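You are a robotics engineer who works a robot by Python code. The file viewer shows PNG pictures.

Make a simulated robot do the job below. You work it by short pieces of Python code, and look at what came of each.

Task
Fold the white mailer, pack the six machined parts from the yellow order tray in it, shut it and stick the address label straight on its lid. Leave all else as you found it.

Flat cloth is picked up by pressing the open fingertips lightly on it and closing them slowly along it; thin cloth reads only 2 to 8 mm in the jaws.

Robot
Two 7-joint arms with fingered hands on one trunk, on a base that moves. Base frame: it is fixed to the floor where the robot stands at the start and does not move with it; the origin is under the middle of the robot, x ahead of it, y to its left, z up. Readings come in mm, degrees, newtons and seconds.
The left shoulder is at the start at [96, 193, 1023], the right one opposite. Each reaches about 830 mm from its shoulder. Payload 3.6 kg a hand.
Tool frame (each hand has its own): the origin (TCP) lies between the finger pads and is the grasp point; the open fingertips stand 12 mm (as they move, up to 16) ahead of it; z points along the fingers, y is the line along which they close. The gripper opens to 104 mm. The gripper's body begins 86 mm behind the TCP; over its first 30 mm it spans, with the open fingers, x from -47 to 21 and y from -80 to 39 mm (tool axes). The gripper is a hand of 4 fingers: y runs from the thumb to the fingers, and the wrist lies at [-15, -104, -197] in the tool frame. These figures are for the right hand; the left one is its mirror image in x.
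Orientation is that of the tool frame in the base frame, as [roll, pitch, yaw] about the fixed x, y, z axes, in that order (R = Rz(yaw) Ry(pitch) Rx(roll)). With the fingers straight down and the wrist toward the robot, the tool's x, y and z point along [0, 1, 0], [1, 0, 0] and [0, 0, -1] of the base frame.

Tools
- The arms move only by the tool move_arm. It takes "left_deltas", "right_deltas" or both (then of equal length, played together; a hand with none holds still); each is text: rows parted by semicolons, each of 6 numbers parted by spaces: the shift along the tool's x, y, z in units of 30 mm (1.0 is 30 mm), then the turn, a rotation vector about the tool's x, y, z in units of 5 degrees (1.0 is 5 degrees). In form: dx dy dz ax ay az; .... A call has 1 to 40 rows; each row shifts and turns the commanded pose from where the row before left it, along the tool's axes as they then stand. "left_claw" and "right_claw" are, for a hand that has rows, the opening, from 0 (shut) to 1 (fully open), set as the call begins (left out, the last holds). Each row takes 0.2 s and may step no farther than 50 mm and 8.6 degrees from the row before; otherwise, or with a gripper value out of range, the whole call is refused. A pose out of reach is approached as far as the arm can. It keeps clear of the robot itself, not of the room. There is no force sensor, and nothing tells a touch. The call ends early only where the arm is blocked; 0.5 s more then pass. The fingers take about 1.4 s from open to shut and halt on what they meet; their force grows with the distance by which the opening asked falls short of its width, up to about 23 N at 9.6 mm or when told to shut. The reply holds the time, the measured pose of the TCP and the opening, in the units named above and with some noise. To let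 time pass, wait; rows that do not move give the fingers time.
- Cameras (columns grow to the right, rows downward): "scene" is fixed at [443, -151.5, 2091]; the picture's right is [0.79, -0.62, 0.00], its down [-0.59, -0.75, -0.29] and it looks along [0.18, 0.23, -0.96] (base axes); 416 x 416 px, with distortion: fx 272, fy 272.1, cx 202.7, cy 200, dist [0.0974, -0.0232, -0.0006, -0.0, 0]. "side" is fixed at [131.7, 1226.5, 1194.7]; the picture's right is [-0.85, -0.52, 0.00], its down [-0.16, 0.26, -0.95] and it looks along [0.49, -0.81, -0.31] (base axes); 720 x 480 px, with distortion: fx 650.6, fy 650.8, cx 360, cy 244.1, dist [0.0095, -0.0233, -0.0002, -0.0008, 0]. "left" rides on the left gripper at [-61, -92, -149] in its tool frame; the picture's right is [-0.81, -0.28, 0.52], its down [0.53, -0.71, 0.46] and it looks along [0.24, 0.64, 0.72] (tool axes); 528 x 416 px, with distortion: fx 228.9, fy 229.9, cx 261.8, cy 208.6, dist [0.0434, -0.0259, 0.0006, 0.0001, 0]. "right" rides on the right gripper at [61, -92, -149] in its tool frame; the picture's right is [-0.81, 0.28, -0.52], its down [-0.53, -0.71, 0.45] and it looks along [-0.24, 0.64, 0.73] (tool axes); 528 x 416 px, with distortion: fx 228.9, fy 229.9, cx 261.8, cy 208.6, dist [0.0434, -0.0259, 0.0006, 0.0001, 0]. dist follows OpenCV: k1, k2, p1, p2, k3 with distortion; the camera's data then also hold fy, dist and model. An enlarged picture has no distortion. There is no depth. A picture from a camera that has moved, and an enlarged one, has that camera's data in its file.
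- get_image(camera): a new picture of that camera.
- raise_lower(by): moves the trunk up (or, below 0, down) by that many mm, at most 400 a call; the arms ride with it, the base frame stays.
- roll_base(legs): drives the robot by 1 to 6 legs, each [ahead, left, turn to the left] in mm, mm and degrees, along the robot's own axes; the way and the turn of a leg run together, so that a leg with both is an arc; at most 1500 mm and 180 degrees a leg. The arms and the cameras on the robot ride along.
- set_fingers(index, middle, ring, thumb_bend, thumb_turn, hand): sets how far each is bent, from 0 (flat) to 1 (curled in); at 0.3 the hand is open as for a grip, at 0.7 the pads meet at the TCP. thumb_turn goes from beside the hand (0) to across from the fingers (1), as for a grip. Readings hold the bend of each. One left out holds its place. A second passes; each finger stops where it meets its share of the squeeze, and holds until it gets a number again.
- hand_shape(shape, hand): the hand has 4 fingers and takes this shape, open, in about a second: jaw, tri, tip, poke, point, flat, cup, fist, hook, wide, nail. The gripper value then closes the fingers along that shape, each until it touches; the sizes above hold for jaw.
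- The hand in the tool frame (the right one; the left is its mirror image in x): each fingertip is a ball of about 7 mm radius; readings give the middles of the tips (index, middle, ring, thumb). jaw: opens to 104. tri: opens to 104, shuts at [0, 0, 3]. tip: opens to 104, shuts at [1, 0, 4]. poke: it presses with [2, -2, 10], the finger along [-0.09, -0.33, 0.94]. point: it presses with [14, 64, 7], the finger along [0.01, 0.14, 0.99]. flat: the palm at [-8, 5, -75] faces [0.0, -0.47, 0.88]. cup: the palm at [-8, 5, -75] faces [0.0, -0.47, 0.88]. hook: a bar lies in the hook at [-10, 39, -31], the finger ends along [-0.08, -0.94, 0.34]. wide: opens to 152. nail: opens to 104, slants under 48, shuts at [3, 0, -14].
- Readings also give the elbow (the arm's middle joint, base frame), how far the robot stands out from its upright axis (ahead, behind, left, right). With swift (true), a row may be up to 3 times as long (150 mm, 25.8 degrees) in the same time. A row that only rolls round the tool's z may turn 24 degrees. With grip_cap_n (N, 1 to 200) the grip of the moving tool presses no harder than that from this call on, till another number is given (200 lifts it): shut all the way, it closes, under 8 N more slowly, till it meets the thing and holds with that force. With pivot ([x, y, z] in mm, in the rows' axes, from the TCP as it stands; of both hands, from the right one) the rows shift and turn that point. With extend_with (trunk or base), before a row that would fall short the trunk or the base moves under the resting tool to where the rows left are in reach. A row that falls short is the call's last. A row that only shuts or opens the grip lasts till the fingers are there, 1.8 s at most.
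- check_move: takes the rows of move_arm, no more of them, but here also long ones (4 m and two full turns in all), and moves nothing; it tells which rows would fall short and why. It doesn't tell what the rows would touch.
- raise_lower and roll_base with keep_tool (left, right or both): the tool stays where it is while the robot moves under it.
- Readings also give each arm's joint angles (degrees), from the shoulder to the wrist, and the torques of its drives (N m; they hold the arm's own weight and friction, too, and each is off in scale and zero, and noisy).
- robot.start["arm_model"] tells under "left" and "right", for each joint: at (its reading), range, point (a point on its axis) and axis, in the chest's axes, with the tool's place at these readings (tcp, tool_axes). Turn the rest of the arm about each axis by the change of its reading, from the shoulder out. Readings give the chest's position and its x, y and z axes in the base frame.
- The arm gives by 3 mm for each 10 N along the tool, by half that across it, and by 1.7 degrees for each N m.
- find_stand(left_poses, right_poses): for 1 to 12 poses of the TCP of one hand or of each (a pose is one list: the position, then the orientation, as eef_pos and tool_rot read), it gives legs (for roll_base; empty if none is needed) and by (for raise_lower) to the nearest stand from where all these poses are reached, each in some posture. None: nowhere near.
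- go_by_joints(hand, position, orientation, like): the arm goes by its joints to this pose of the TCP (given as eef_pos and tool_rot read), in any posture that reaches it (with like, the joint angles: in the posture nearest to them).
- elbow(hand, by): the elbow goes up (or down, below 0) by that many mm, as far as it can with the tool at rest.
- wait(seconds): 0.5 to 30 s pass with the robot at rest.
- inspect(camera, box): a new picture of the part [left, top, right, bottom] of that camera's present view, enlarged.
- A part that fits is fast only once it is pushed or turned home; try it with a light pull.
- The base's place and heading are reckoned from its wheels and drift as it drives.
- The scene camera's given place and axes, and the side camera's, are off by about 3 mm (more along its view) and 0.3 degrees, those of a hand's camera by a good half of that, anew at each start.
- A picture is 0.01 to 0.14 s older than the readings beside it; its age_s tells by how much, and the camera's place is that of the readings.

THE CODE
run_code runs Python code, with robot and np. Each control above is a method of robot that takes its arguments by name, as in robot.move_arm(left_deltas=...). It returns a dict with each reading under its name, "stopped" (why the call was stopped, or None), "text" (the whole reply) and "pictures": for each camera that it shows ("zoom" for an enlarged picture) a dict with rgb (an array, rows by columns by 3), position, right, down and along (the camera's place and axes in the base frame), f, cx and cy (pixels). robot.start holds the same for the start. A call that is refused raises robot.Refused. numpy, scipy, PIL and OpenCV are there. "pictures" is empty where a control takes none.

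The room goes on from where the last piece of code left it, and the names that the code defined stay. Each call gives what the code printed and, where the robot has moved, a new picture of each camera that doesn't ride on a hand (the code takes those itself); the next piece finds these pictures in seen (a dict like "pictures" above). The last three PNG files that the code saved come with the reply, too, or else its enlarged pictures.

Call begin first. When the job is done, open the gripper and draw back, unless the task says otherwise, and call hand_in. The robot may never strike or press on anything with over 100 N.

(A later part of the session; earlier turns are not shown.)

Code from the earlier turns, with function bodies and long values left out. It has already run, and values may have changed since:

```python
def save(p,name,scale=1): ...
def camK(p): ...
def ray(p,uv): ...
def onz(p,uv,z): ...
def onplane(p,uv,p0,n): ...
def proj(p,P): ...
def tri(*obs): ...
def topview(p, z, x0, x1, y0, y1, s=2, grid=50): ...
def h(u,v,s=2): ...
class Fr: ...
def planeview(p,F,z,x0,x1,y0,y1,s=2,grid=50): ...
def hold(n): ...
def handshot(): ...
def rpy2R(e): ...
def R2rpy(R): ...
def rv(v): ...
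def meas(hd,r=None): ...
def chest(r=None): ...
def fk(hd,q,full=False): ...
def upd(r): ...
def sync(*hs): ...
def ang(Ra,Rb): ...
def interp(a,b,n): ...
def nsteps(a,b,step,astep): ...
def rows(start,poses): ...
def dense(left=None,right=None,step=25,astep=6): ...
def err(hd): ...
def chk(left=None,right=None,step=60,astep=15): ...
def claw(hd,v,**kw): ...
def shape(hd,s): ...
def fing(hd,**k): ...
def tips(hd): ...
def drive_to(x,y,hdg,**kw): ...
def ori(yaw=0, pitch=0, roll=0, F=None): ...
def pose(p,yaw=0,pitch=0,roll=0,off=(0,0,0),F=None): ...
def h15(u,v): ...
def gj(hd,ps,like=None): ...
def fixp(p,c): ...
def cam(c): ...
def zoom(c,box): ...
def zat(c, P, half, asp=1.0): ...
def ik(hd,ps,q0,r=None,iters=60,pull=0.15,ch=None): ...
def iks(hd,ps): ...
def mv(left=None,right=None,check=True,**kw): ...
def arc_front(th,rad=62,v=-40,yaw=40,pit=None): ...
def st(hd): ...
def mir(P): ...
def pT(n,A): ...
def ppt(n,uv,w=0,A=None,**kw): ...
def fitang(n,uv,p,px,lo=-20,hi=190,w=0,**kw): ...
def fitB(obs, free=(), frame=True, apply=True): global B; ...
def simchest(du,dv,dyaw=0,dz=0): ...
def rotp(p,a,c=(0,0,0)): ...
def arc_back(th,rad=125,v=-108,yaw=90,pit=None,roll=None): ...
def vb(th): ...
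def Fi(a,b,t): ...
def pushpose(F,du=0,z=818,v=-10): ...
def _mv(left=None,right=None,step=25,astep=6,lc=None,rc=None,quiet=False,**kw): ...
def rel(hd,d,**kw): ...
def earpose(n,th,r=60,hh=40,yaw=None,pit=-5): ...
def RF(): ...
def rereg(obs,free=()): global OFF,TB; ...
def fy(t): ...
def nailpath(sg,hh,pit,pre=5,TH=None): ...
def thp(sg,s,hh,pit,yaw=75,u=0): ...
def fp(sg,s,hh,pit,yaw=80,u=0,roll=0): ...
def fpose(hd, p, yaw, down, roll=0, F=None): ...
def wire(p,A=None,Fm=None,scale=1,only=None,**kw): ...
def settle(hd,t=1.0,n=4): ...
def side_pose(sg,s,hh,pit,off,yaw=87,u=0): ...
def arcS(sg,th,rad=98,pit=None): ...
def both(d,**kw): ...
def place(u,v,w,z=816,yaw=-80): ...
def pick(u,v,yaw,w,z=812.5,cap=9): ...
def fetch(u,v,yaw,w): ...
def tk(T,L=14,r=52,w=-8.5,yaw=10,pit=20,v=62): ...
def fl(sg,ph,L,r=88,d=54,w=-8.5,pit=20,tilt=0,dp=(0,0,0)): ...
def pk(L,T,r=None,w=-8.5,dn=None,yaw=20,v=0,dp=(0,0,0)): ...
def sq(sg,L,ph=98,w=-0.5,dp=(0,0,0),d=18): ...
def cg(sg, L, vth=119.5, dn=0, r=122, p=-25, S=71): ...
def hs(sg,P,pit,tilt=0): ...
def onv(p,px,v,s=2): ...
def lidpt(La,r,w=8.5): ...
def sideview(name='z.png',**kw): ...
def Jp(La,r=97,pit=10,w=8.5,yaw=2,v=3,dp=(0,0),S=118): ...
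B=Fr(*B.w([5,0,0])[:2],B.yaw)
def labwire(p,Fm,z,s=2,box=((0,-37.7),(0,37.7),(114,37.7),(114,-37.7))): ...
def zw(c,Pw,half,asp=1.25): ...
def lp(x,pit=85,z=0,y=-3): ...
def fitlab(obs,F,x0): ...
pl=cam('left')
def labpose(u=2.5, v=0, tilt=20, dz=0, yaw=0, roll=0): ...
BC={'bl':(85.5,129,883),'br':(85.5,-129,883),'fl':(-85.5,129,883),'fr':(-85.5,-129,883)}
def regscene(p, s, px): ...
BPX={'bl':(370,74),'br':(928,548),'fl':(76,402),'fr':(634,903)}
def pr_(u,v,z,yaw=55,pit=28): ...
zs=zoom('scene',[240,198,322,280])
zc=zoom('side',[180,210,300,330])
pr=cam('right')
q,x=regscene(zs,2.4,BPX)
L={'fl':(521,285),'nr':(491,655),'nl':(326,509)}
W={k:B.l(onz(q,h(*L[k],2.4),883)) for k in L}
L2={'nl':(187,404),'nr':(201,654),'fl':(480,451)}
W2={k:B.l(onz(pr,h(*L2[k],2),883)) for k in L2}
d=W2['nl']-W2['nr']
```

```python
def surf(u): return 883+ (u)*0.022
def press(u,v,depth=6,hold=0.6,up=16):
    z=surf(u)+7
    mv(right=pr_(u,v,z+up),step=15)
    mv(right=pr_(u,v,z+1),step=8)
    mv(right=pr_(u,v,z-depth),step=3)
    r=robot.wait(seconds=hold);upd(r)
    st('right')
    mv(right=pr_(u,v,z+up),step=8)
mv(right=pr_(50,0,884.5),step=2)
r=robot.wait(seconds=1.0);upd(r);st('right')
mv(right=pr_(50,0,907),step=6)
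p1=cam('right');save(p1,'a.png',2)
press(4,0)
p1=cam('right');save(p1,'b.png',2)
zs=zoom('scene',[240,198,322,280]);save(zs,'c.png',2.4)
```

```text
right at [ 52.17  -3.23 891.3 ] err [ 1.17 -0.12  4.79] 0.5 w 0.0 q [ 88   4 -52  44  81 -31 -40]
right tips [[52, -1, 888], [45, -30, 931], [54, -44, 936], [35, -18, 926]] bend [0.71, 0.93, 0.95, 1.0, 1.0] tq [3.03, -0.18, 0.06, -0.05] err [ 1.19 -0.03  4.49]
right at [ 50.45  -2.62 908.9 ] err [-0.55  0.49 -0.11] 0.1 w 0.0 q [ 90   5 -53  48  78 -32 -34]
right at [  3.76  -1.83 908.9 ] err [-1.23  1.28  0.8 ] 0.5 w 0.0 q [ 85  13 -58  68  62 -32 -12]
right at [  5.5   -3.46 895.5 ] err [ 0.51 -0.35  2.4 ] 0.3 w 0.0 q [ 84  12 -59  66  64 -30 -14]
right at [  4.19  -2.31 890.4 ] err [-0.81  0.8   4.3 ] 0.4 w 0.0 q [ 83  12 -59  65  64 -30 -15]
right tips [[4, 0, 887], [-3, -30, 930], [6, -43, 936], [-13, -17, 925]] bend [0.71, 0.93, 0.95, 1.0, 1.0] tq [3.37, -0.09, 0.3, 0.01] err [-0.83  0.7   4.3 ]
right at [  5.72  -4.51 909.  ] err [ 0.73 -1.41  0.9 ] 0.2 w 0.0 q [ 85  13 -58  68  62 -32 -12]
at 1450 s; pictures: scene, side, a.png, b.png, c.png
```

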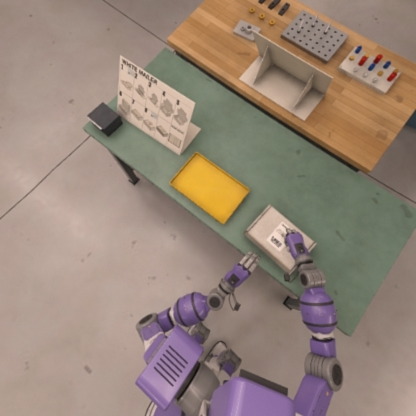

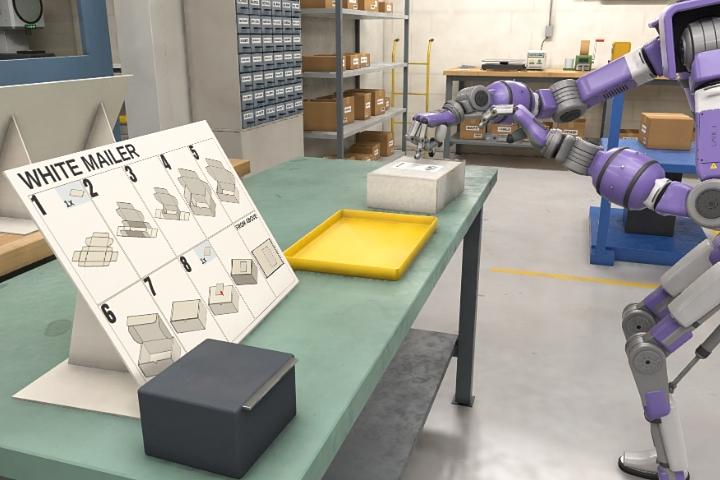

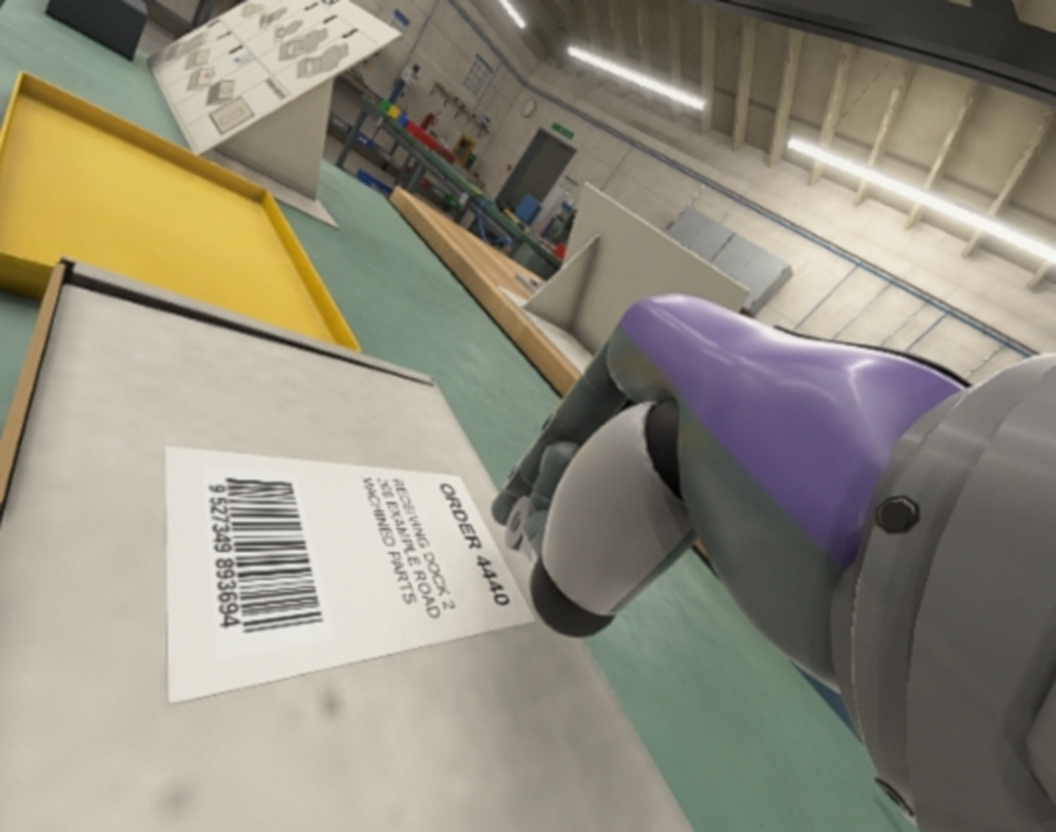

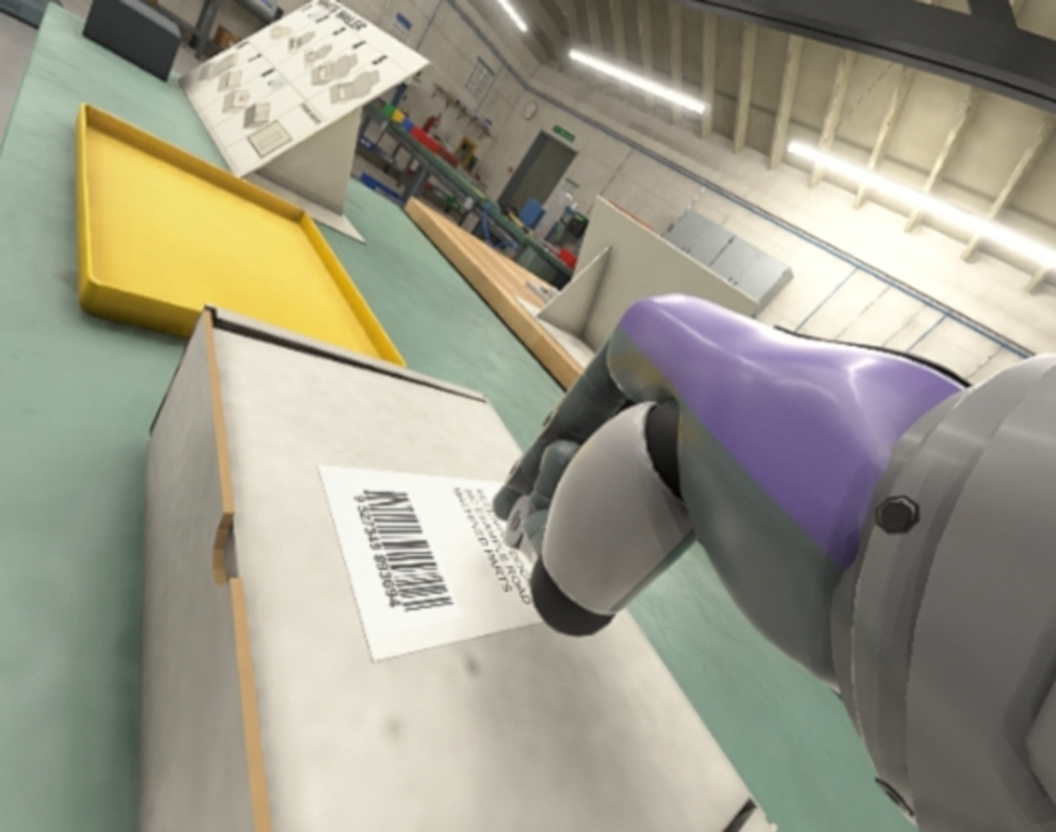

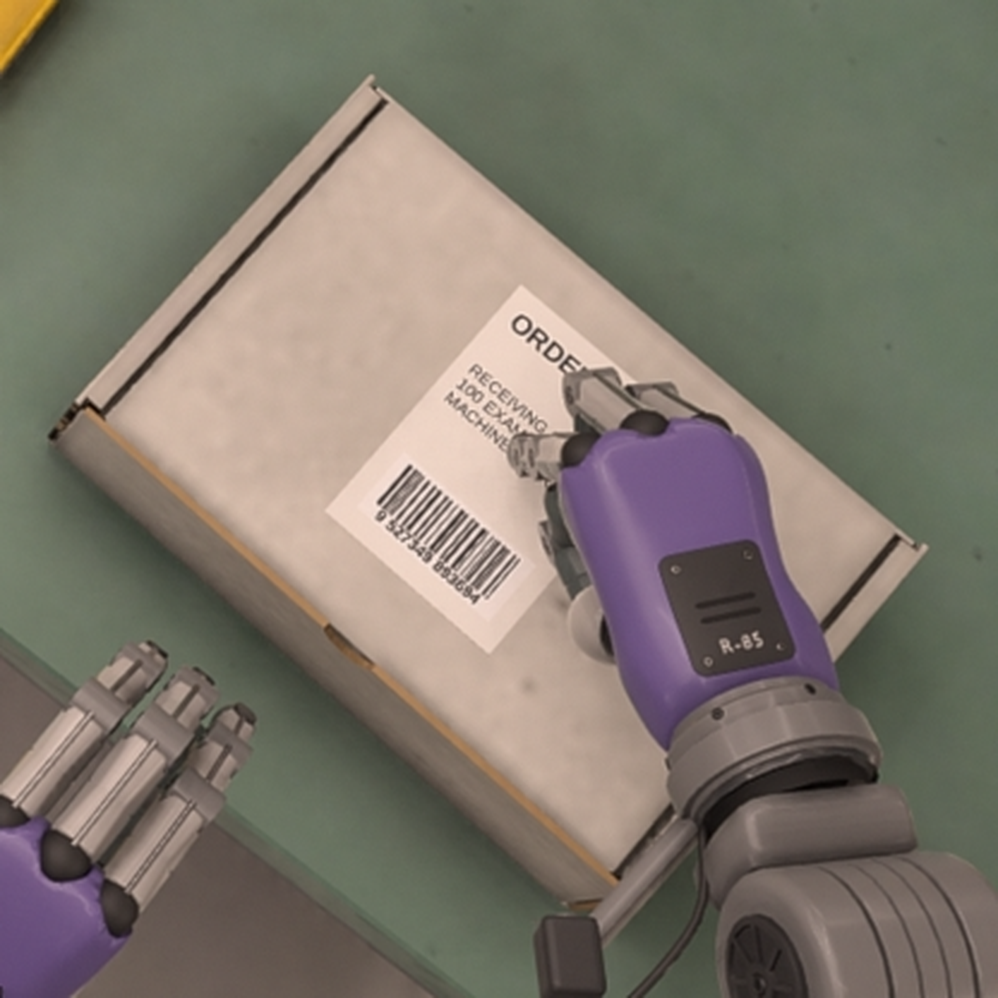

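```python
rel('left',[-40,60,30])
for (u,v,d) in [(50,-27,6),(50,27,6),(4,27,6),(4,-27,6),(-42,-27,5),(-42,0,5),(-42,27,5),(-20,0,6),(27,0,6)]:
    try: press(u,v,d)
    except RuntimeError as e: print('skip',u,v)
p1=cam('right');save(p1,'b.png',2)
zs=zoom('scene',[240,198,322,280]);save(zs,'c.png',2.4)
```

```text
left at [-207.51   87.18 1014.9 ] err [-1.51 -1.14 -1.2 ] 0.4 w 12.1 q [  5  33  -6 137 -76 -24  98]
right at [ 51.57 -29.43 911.  ] err [0.57 0.67 1.89] 0.2 w 0.0 q [ 89  10 -54  52  80 -33 -34]
right at [ 52.73 -29.74 896.8 ] err [1.73 0.37 2.69] 0.2 w 0.0 q [ 88   8 -53  50  82 -32 -38]
right at [ 51.76 -29.47 891.1 ] err [0.76 0.64 3.99] 0.4 w 0.0 q [ 87   8 -53  49  82 -32 -39]
right tips [[52, -27, 889], [45, -57, 931], [54, -70, 936], [35, -44, 926]] bend [0.71, 0.93, 0.95, 1.0, 1.0] tq [3.56, -0.1, 0.28, -0.02] err [0.86 0.62 4.09]
right at [ 51.6  -29.24 910.7 ] err [0.6  0.87 1.59] 0.2 w 0.0 q [ 88   9 -54  52  79 -33 -34]
right at [ 51.98  24.83 910.8 ] err [0.99 0.94 1.69] 0.2 w 0.0 q [ 92   0 -56  41  80 -30 -36]
right at [ 50.67  23.14 894.8 ] err [-0.33 -0.75  0.69] 0.2 w 0.0 q [ 91  -1 -54  38  82 -29 -41]
right at [ 51.37  24.84 891.2 ] err [0.38 0.95 4.09] 0.4 w 0.0 q [ 90  -2 -53  37  83 -29 -43]
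right tips [[51, 27, 888], [44, -2, 931], [53, -16, 936], [34, 10, 926]] bend [0.71, 0.93, 0.95, 1.0, 1.0] tq [3.79, -0.08, 0.4, 0.0] err [0.38 0.95 4.09]
right at [ 51.34  23.53 910.3 ] err [ 0.35 -0.37  1.19] 0.2 w 0.0 q [ 91   0 -55  42  79 -30 -36]
right at [  5.38  22.67 909.3 ] err [ 0.38 -1.22  1.2 ] 0.4 w 0.0 q [ 87   9 -62  64  61 -30  -9]
right at [  5.01  24.56 894.4 ] err [0.01 0.67 1.3 ] 0.3 w 0.0 q [ 86   9 -62  62  63 -28 -12]
right at [  5.51  23.96 890.8 ] err [0.51 0.07 4.7 ] 0.4 w 0.0 q [ 86   8 -62  61  64 -27 -13]
right tips [[5, 27, 889], [-2, -3, 930], [8, -17, 936], [-12, 10, 925]] bend [0.71, 0.93, 0.95, 1.0, 1.0] tq [3.29, -0.16, 0.37, 0.0] err [0.51 0.07 4.7 ]
right at [  5.29  23.29 909.1 ] err [ 0.29 -0.6   1.  ] 0.3 w 0.0 q [ 87   9 -61  64  62 -30 -10]
right at [  4.56 -29.9  909.6 ] err [-0.44  0.21  1.5 ] 0.3 w 0.0 q [ 86  18 -61  71  66 -30 -12]
right at [  6.12 -30.79 893.3 ] err [ 1.13 -0.68  0.2 ] 0.3 w 0.0 q [ 85  18 -62  70  68 -29 -14]
right at [  4.71 -29.02 890.7 ] err [-0.28  1.09  4.6 ] 0.5 w 0.0 q [ 84  17 -62  69  68 -28 -15]
right tips [[5, -26, 888], [-2, -56, 930], [7, -70, 935], [-12, -43, 925]] bend [0.71, 0.93, 0.95, 1.0, 1.0] tq [3.0, -0.07, 0.15, 0.02] err [0.03 1.14 4.2 ]
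right at [  4.38 -30.89 909.2 ] err [-0.62 -0.78  1.1 ] 0.2 w 0.0 q [ 86  18 -61  71  66 -31 -12]
right at [-40.05 -31.71 908.8 ] err [ 0.95 -1.6   1.72] 0.3 w 0.0 q [ 80  22 -59  86  52 -34   2]
right at [-41.12 -30.3  894.8 ] err [-0.12 -0.19  2.72] 0.3 w 0.0 q [ 79  22 -60  84  52 -32   0]
right at [-40.88 -28.92 889.5 ] err [0.13 1.18 3.42] 0.3 w 0.0 q [ 79  22 -60  84  52 -32   0]
right tips [[-42, -26, 887], [-48, -56, 929], [-39, -70, 935], [-58, -43, 924]] bend [0.71, 0.93, 0.95, 1.0, 1.0] tq [4.01, -0.02, 0.62, 0.03] err [-0.09  1.12  3.32]
right at [-40.38 -30.13 908.2 ] err [ 0.62 -0.02  1.12] 0.1 w 0.0 q [ 80  22 -59  85  52 -34   1]
right at [-41.02  -2.9  909.5 ] err [-0.01  0.21  2.42] 0.1 w 0.0 q [ 81  18 -60  82  49 -34   4]
right at [-40.01  -2.97 894.  ] err [0.99 0.13 1.92] 0.2 w 0.0 q [ 80  18 -61  81  49 -32   3]
right at [-41.74  -4.09 889.4 ] err [-0.73 -0.98  3.32] 0.3 w 0.0 q [ 80  18 -61  80  49 -32   2]
right tips [[-43, -2, 887], [-49, -31, 929], [-40, -45, 935], [-59, -18, 924]] bend [0.71, 0.93, 0.95, 1.0, 1.0] tq [3.9, -0.07, 0.36, 0.04] err [-0.75 -1.08  3.22]
right at [-41.28  -3.26 906.7 ] err [-0.28 -0.15 -0.38] 0.3 w 0.0 q [ 81  18 -60  82  49 -34   4]
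right at [-41.13  23.84 908.1 ] err [-0.13 -0.05  1.02] 0.3 w 0.0 q [ 81  13 -60  79  46 -35   5]
right at [-41.01  22.8  894.7 ] err [-0.01 -1.09  2.62] 0.3 w 0.0 q [ 80  13 -60  78  46 -33   4]
right at [-40.61  23.95 888.5 ] err [0.4  0.05 2.42] 0.3 w 0.0 q [ 80  13 -61  77  47 -32   3]
right tips [[-40, 28, 885], [-48, -4, 928], [-39, -17, 933], [-58, 9, 923]] bend [0.7, 0.93, 0.95, 1.0, 1.0] tq [4.14, -0.17, 0.67, 0.02] err [ 0.33 -0.34  2.12]
right at [-41.58  22.49 909.1 ] err [-0.57 -1.4   2.02] 0.3 w 0.0 q [ 81  13 -60  79  46 -35   5]
right at [-19.96  -3.29 909.2 ] err [-0.96 -0.19  1.63] 0.3 w 0.0 q [ 83  16 -60  76  55 -32  -2]
right at [-18.67  -2.91 894.6 ] err [0.33 0.2  2.03] 0.3 w 0.0 q [ 82  16 -61  74  56 -31  -4]
right at [-18.48  -2.95 890.2 ] err [0.53 0.16 4.63] 0.4 w 0.0 q [ 82  16 -61  74  56 -30  -5]
right tips [[-19, 0, 888], [-26, -30, 930], [-17, -44, 936], [-36, -18, 925]] bend [0.71, 0.93, 0.95, 1.0, 1.0] tq [4.19, -0.06, 0.65, 0.05] err [ 0.46 -0.23  4.73]
right at [-19.59  -2.95 909.9 ] err [-0.59  0.16  2.33] 0.2 w 0.0 q [ 84  16 -62  76  56 -32  -1]
right at [ 28.59  -1.58 910.6 ] err [0.59 1.53 2.  ] 0.1 w 0.0 q [ 89  11 -62  59  73 -29 -20]
right at [ 29.06  -3.49 895.2 ] err [ 1.07 -0.38  1.6 ] 0.2 w 0.0 q [ 88  10 -61  57  75 -28 -24]
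right at [ 28.94  -3.06 890.9 ] err [0.94 0.05 4.3 ] 0.3 w 0.0 q [ 88  10 -61  56  75 -28 -25]
right tips [[28, 0, 888], [22, -30, 930], [31, -43, 936], [12, -17, 925]] bend [0.71, 0.93, 0.95, 1.0, 1.0] tq [3.33, -0.02, 0.36, -0.01] err [0.98 0.25 4.1 ]
right at [ 28.55  -3.5  910.5 ] err [ 0.56 -0.39  1.9 ] 0.3 w 0.0 q [ 89  11 -61  59  73 -29 -21]
at 1494 s; pictures: scene, side, b.png, c.png
```

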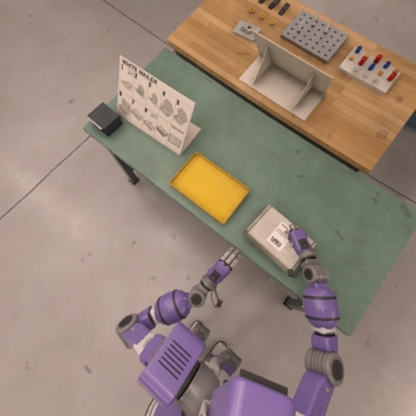

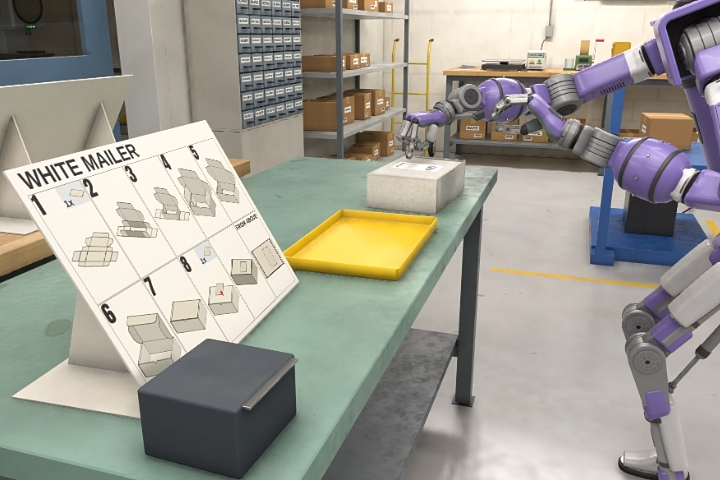

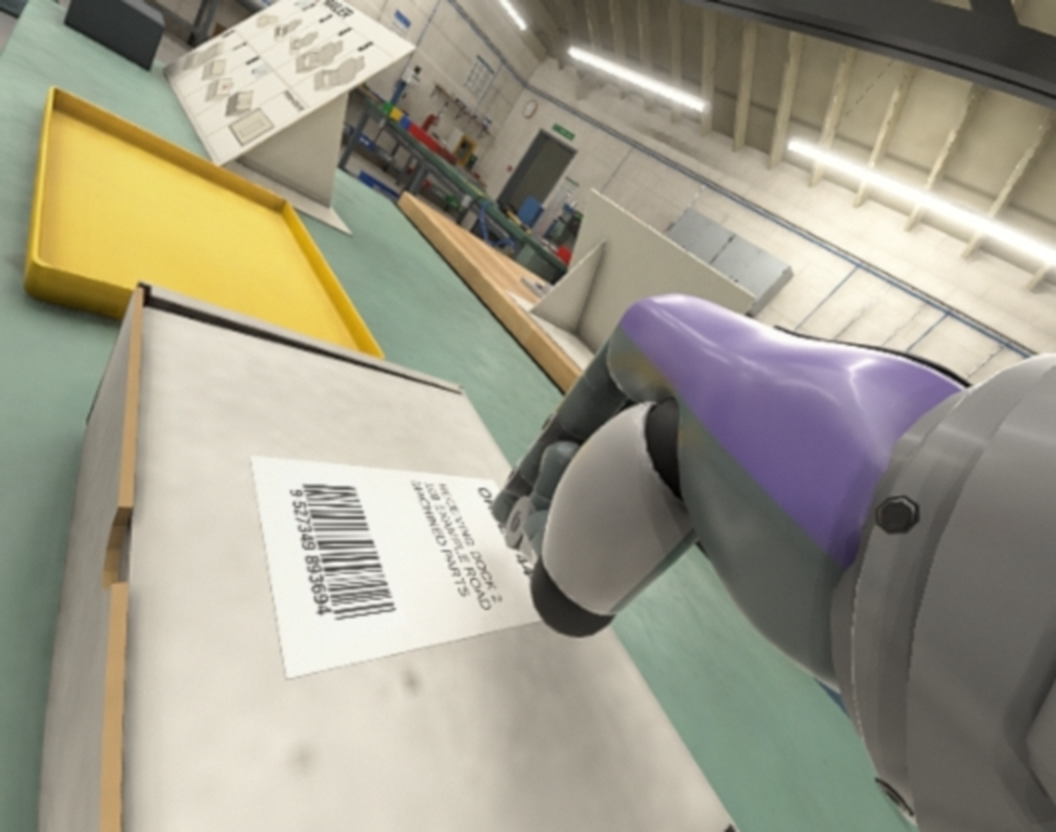

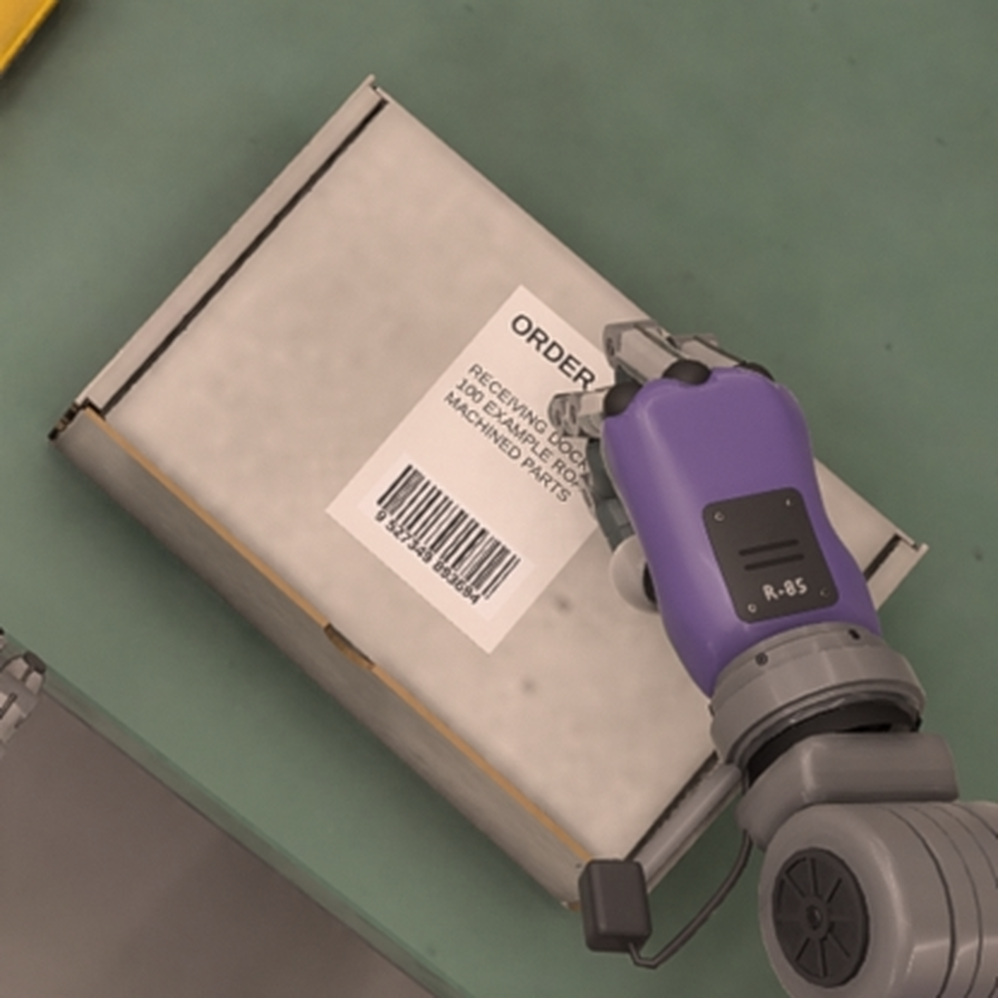

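```python
press(45,0,11,hold=1.2)
press(4,0,10,hold=1.2)
z=surf(20)+7
mv(right=pr_(25,0,z+16),step=15);mv(right=pr_(25,0,z+1),step=8);mv(right=pr_(25,0,z-7),step=3)
mv(right=pr_(10,0,z-7.3),step=2);st('right')
mv(right=pr_(10,0,z+20),step=8)
p1=cam('right');save(p1,'b.png',2)
zs=zoom('scene',[240,198,322,280]);save(zs,'c.png',2.4)
```

```text
right at [ 45.84  -2.82 910.7 ] err [-0.16  0.29  1.7 ] 0.2 w 0.0 q [ 91   7 -59  50  80 -30 -31]
right at [ 46.1   -3.07 895.1 ] err [0.1  0.04 1.1 ] 0.3 w 0.0 q [ 89   6 -58  48  81 -29 -35]
right at [ 46.67  -3.27 890.8 ] err [ 0.68 -0.16  8.8 ] 0.7 w 0.0 q [ 89   6 -57  47  82 -29 -37]
right tips [[46, 0, 888], [40, -30, 930], [49, -44, 935], [30, -18, 925]] bend [0.71, 0.93, 0.95, 1.0, 1.0] tq [1.66, -0.49, -0.47, -0.11] err [ 1.01 -0.02  8.4 ]
right at [ 46.31  -2.49 911.8 ] err [0.31 0.61 2.8 ] 0.2 w 0.0 q [ 91   8 -61  50  81 -29 -30]
right at [  5.54  -2.14 912.6 ] err [0.54 0.96 4.5 ] 0.2 w 0.0 q [ 88  14 -64  68  64 -29  -8]
right at [  3.78  -3.46 896.4 ] err [-1.22 -0.35  3.3 ] 0.2 w 0.0 q [ 87  14 -64  66  66 -28 -11]
right at [  5.1   -2.88 889.3 ] err [0.1  0.23 7.2 ] 0.6 w 0.0 q [ 86  14 -64  65  66 -26 -12]
right tips [[4, -1, 886], [-2, -30, 929], [7, -44, 934], [-12, -17, 924]] bend [0.71, 0.93, 0.95, 1.0, 1.0] tq [2.01, -0.29, -0.18, -0.09] err [0.1  0.23 7.2 ]
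right at [  4.65  -1.99 910.9 ] err [-0.35  1.12  2.8 ] 0.1 w 0.0 q [ 87  14 -63  68  64 -30  -9]
right at [ 26.17  -3.18 911.  ] err [ 0.18 -0.07  2.55] 0.0 w 0.0 q [ 90  11 -62  60  73 -29 -19]
right at [ 25.92  -2.32 895.7 ] err [-0.08  0.79  2.25] 0.2 w 0.0 q [ 88  11 -62  58  74 -28 -22]
right at [ 25.9   -2.42 890.3 ] err [-0.09  0.69  4.85] 0.5 w 0.0 q [ 88  10 -62  57  75 -27 -24]
right at [ 12.9   -3.56 889.6 ] err [ 1.9  -0.45  4.45] 0.5 w 0.0 q [ 87  13 -65  63  70 -26 -15]
right tips [[13, 0, 887], [6, -31, 929], [15, -44, 935], [-4, -18, 924]] bend [0.7, 0.93, 0.95, 1.0, 1.0] tq [3.23, 0.08, 0.17, -0.01] err [ 1.9  -0.45  4.45]
right at [ 11.3   -2.87 915.1 ] err [0.3  0.24 2.65] 0.1 w 0.0 q [ 89  14 -64  66  67 -29 -11]
at 1510 s; pictures: scene, side, b.png, c.png
```

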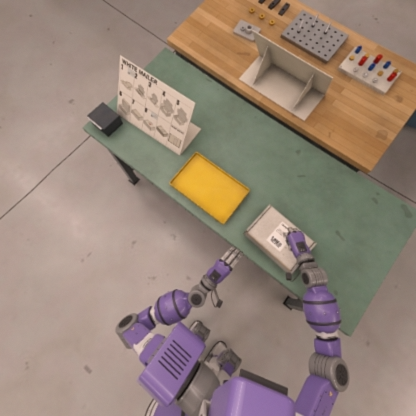

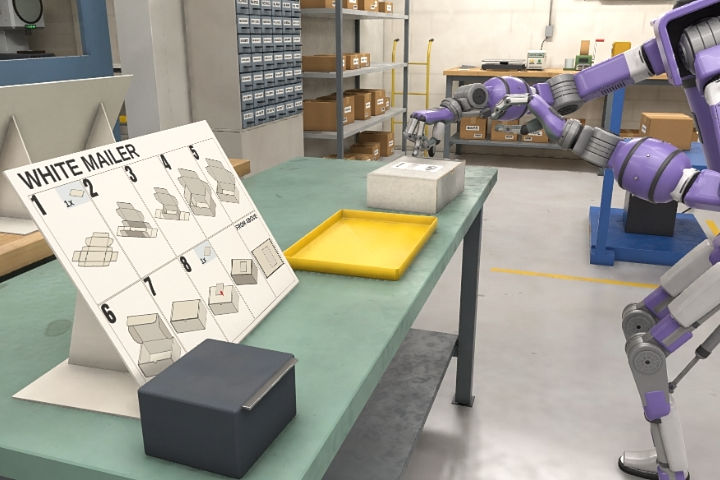

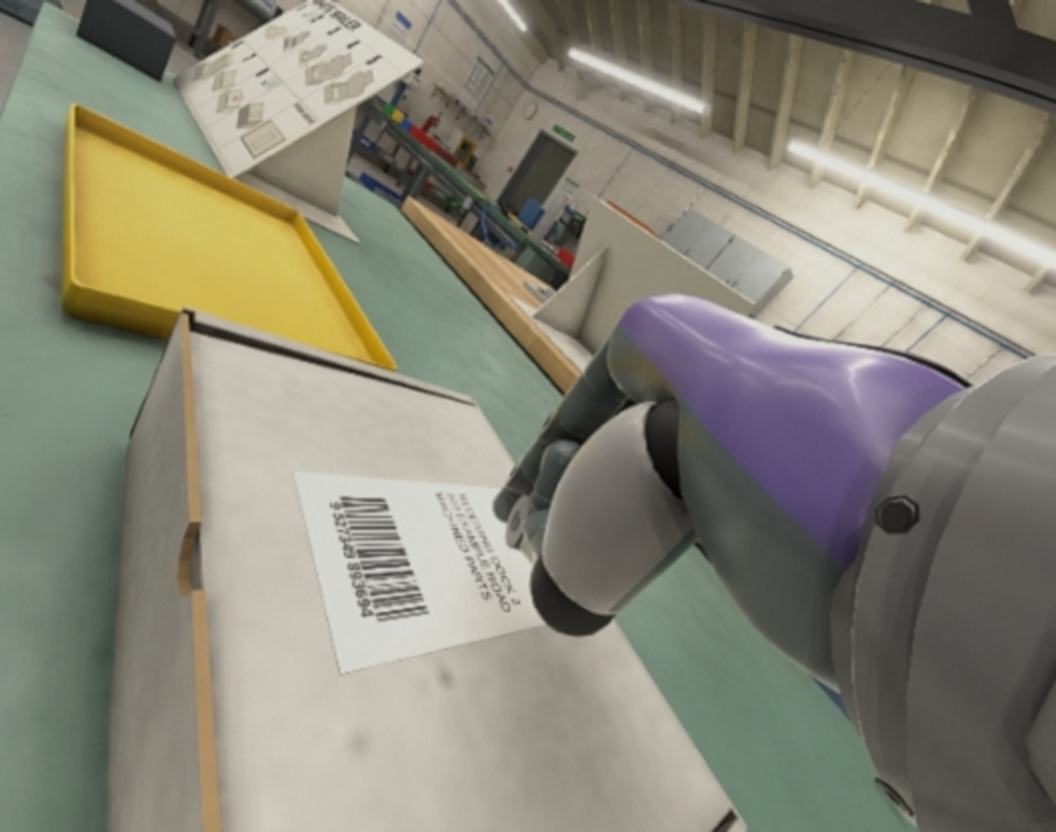

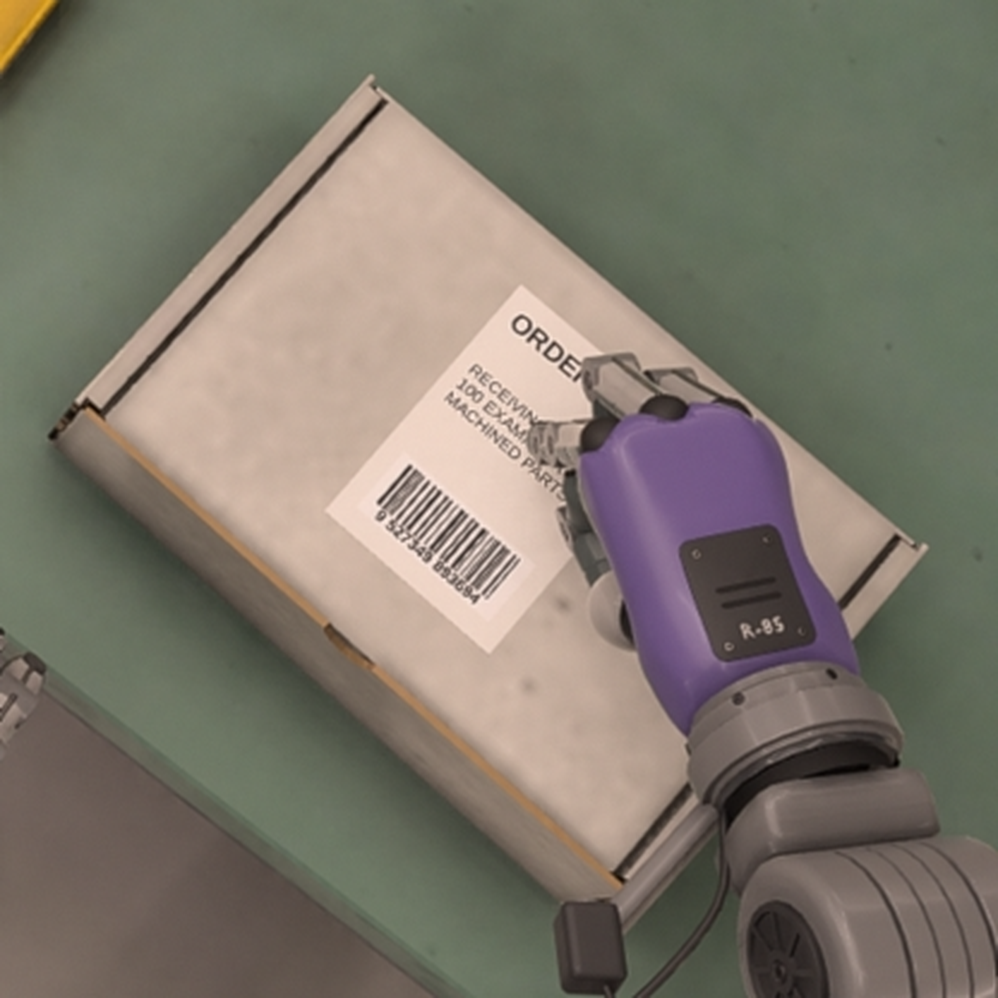

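```python
import io,contextlib
for (u,v,d) in [(50,-27,9),(50,27,9),(-40,27,8),(-40,-27,8),(-30,0,8)]:
    buf=io.StringIO()
    with contextlib.redirect_stdout(buf):
        press(u,v,d,hold=1.0)
    print([l for l in buf.getvalue().splitlines() if 'tips' in l or 'STOP' in l])
mv(right=pr_(-30,0,960))
mv(right=pr_(-110,-110,1030))
p1=cam('right');save(p1,'b.png',2)
zs=zoom('scene',[240,198,322,280]);save(zs,'c.png',2.4)
zd=zoom('side',[355,130,475,230]);save(zd,'a.png',1.5)
```

```text
['right tips [[51, -27, 891], [44, -58, 933], [54, -71, 938], [34, -45, 928]] bend [0.71, 0.93, 0.95, 1.0, 1.0] tq [2.51, -0.29, 0.16, -0.1] err [ 0.47 -0.43  9.19]']
['right tips [[52, 26, 889], [45, -5, 931], [54, -19, 936], [35, 8, 926]] bend [0.71, 0.93, 0.95, 1.0, 1.0] tq [2.82, -0.22, -0.06, -0.05] err [ 0.69 -1.85  7.19]']
['right tips [[-38, 28, 885], [-45, -3, 927], [-36, -17, 933], [-55, 9, 922]] bend [0.71, 0.93, 0.95, 1.0, 1.0] tq [3.18, -0.17, 0.21, -0.03] err [0.93 0.01 4.67]']
['right tips [[-40, -28, 888], [-47, -58, 929], [-38, -72, 935], [-57, -45, 924]] bend [0.71, 0.93, 0.95, 1.0, 1.0] tq [2.96, -0.16, 0.34, 0.0] err [-0.79 -0.74  6.27]']
['right tips [[-28, -2, 887], [-35, -31, 928], [-25, -45, 934], [-45, -19, 923]] bend [0.71, 0.93, 0.95, 1.0, 1.0] tq [3.47, -0.03, 0.36, 0.04] err [ 1.55 -1.19  5.05]']
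right at [-29.6   -4.93 966.5 ] err [-0.59 -1.82  4.49] 0.2 w 0.0 q [ 90  20 -64  83  54 -37   8]
right at [-108.87 -113.62 1034.4 ] err [ 0.13 -0.51  2.39] 0.3 w 0.0 q [ 88  43 -56 115  59 -47  17]
at 1539 s; pictures: scene, side, b.png, c.png, a.png
```

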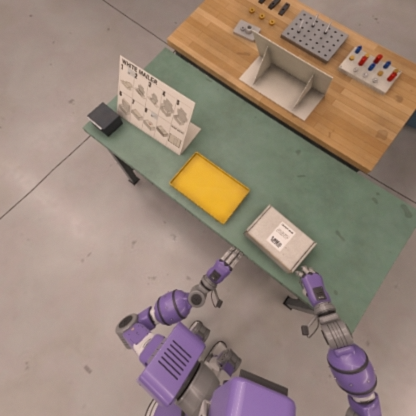

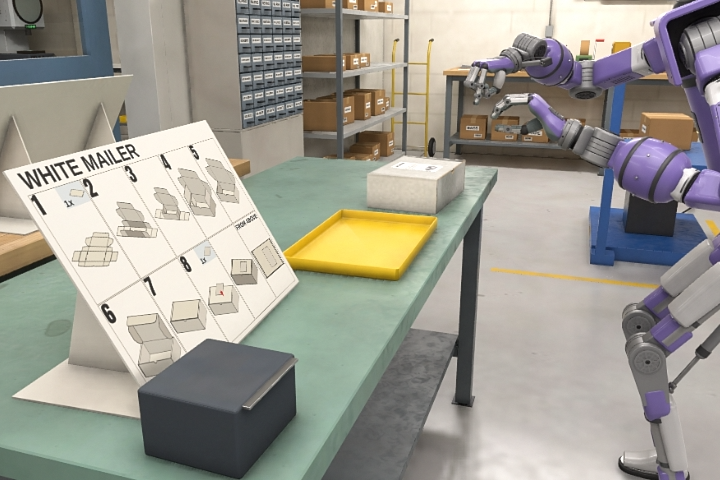

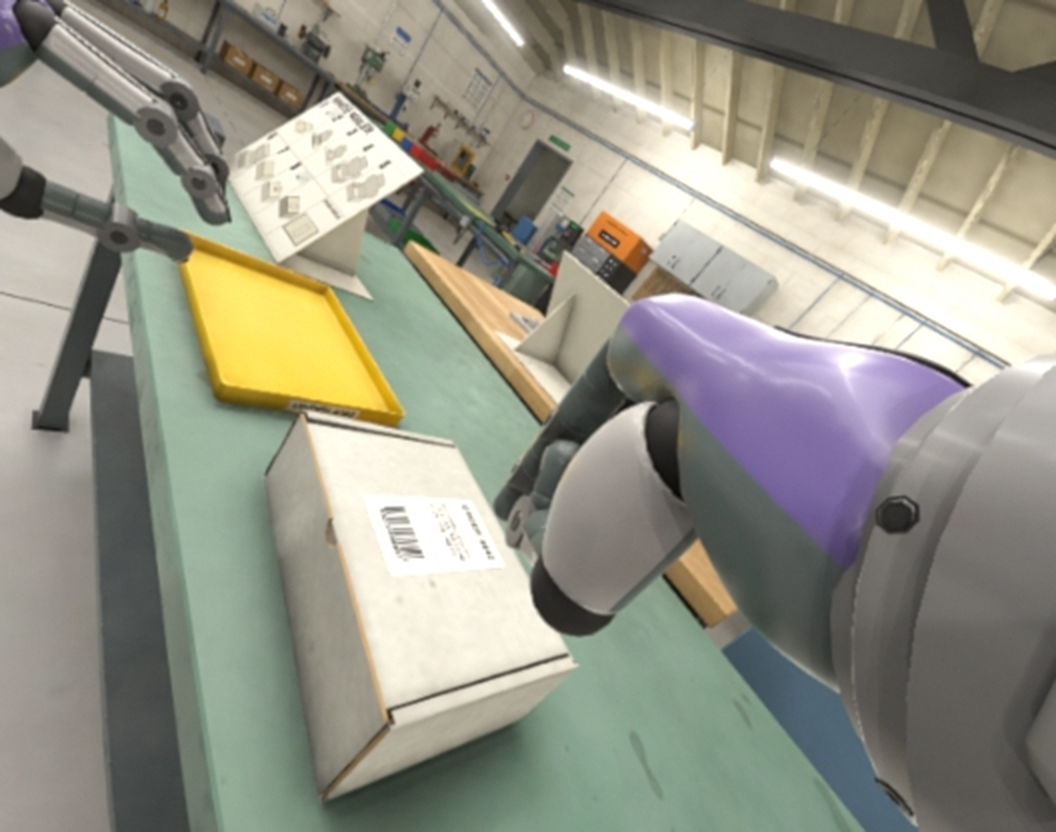

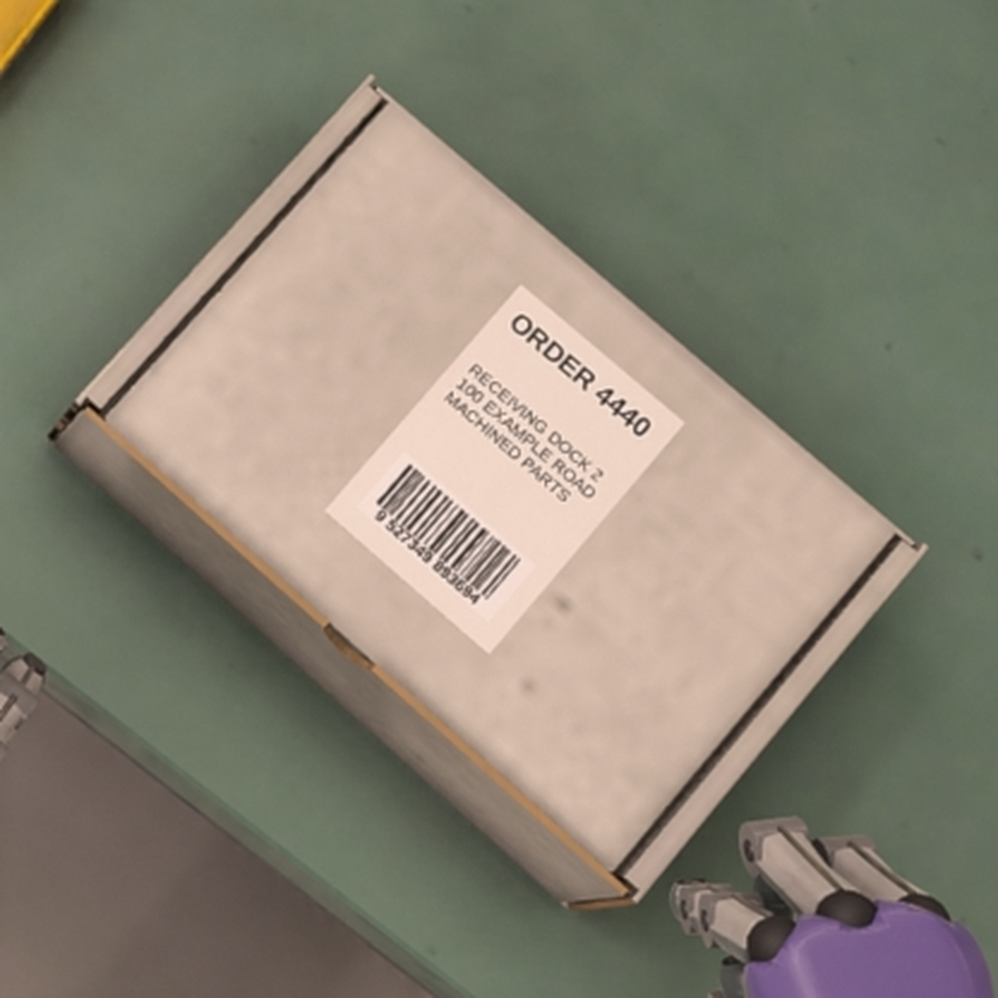

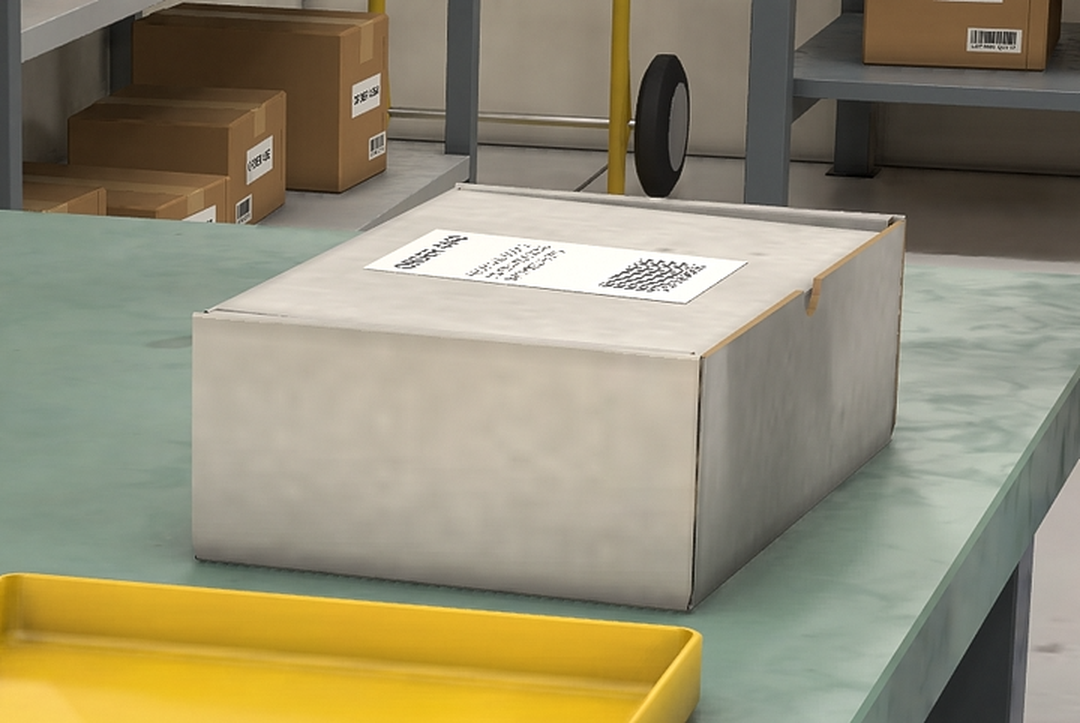

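```python
rel('right',[-90,-80,30])
rel('left',[0,50,30])
shape('right','jaw');shape('left','jaw')
claw('right',1.0);claw('left',1.0)
upd(robot.wait(seconds=5))
from PIL import Image
a=robot.start['pictures']['scene']['rgb'];pn=cam('scene');b=pn['rgb']
Image.fromarray(np.hstack([a,b]).astype('uint8')).resize((1664,832),Image.LANCZOS).save('a.png')
a=robot.start['pictures']['side']['rgb'];b=cam('side')['rgb']
Image.fromarray(np.hstack([a,b]).astype('uint8')).save('b.png')
zs=zoom('scene',[240,198,322,280]);save(zs,'c.png',2.4)
q,x=regscene(zs,2.4,BPX)
L={'fl':(521,285),'nr':(491,655),'nl':(326,509),'fr':(685,423)}
W={k:B.l(onz(q,h(*L[k],2.4),882)) for k in L}
for a_,b_ in (('fl','nl'),('fr','nr')):
    d=W[a_]-W[b_];print('long edge',np.degrees(np.arctan2(d[1],d[0])))
print('centre',sum(W.values())/4)
st('left');st('right')
```

```text
right at [-198.76 -195.23 1065.5 ] err [ 0.24 -2.12  3.49] 0.3 w 0.0 q [ 84  66 -49 137  68 -44  22]
left at [-207.88  138.13 1046.2 ] err [-1.89 -0.19  0.1 ] 0.2 w 12.1 q [  2  41   5 138 -68 -23 102]
right width 94.7 [0.32, 0.3, 0.3, 0.35, 0.97]
left width 103.7 [0.3, 0.3, 0.3, 0.3, 0.97]
scene reg [ 9.03 15.12  1.63] [ 0.2  1.1  0.1 -0.8  0.  -0.  -0.3 -0.3]
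long edge 0.23635215816449265
long edge 0.5108444678362105
centre [  4.48  -0.49 882.  ]
left tips [[-188, 135, 1101], [-187, 151, 1101], [-191, 168, 1104], [-222, 136, 989]] bend [0.3, 0.3, 0.3, 0.3, 0.97] tq [4.99, -0.27, -0.23, -0.02] err [-1.91 -0.29  0.3 ]
right tips [[-174, -149, 1091], [-159, -157, 1090], [-145, -168, 1094], [-229, -237, 1037]] bend [0.32, 0.3, 0.3, 0.35, 0.97] tq [0.97, -0.32, 1.06, 0.07] err [ 0.22 -2.22  3.69]
at 1556 s; pictures: scene, side, a.png, b.png, c.png
```

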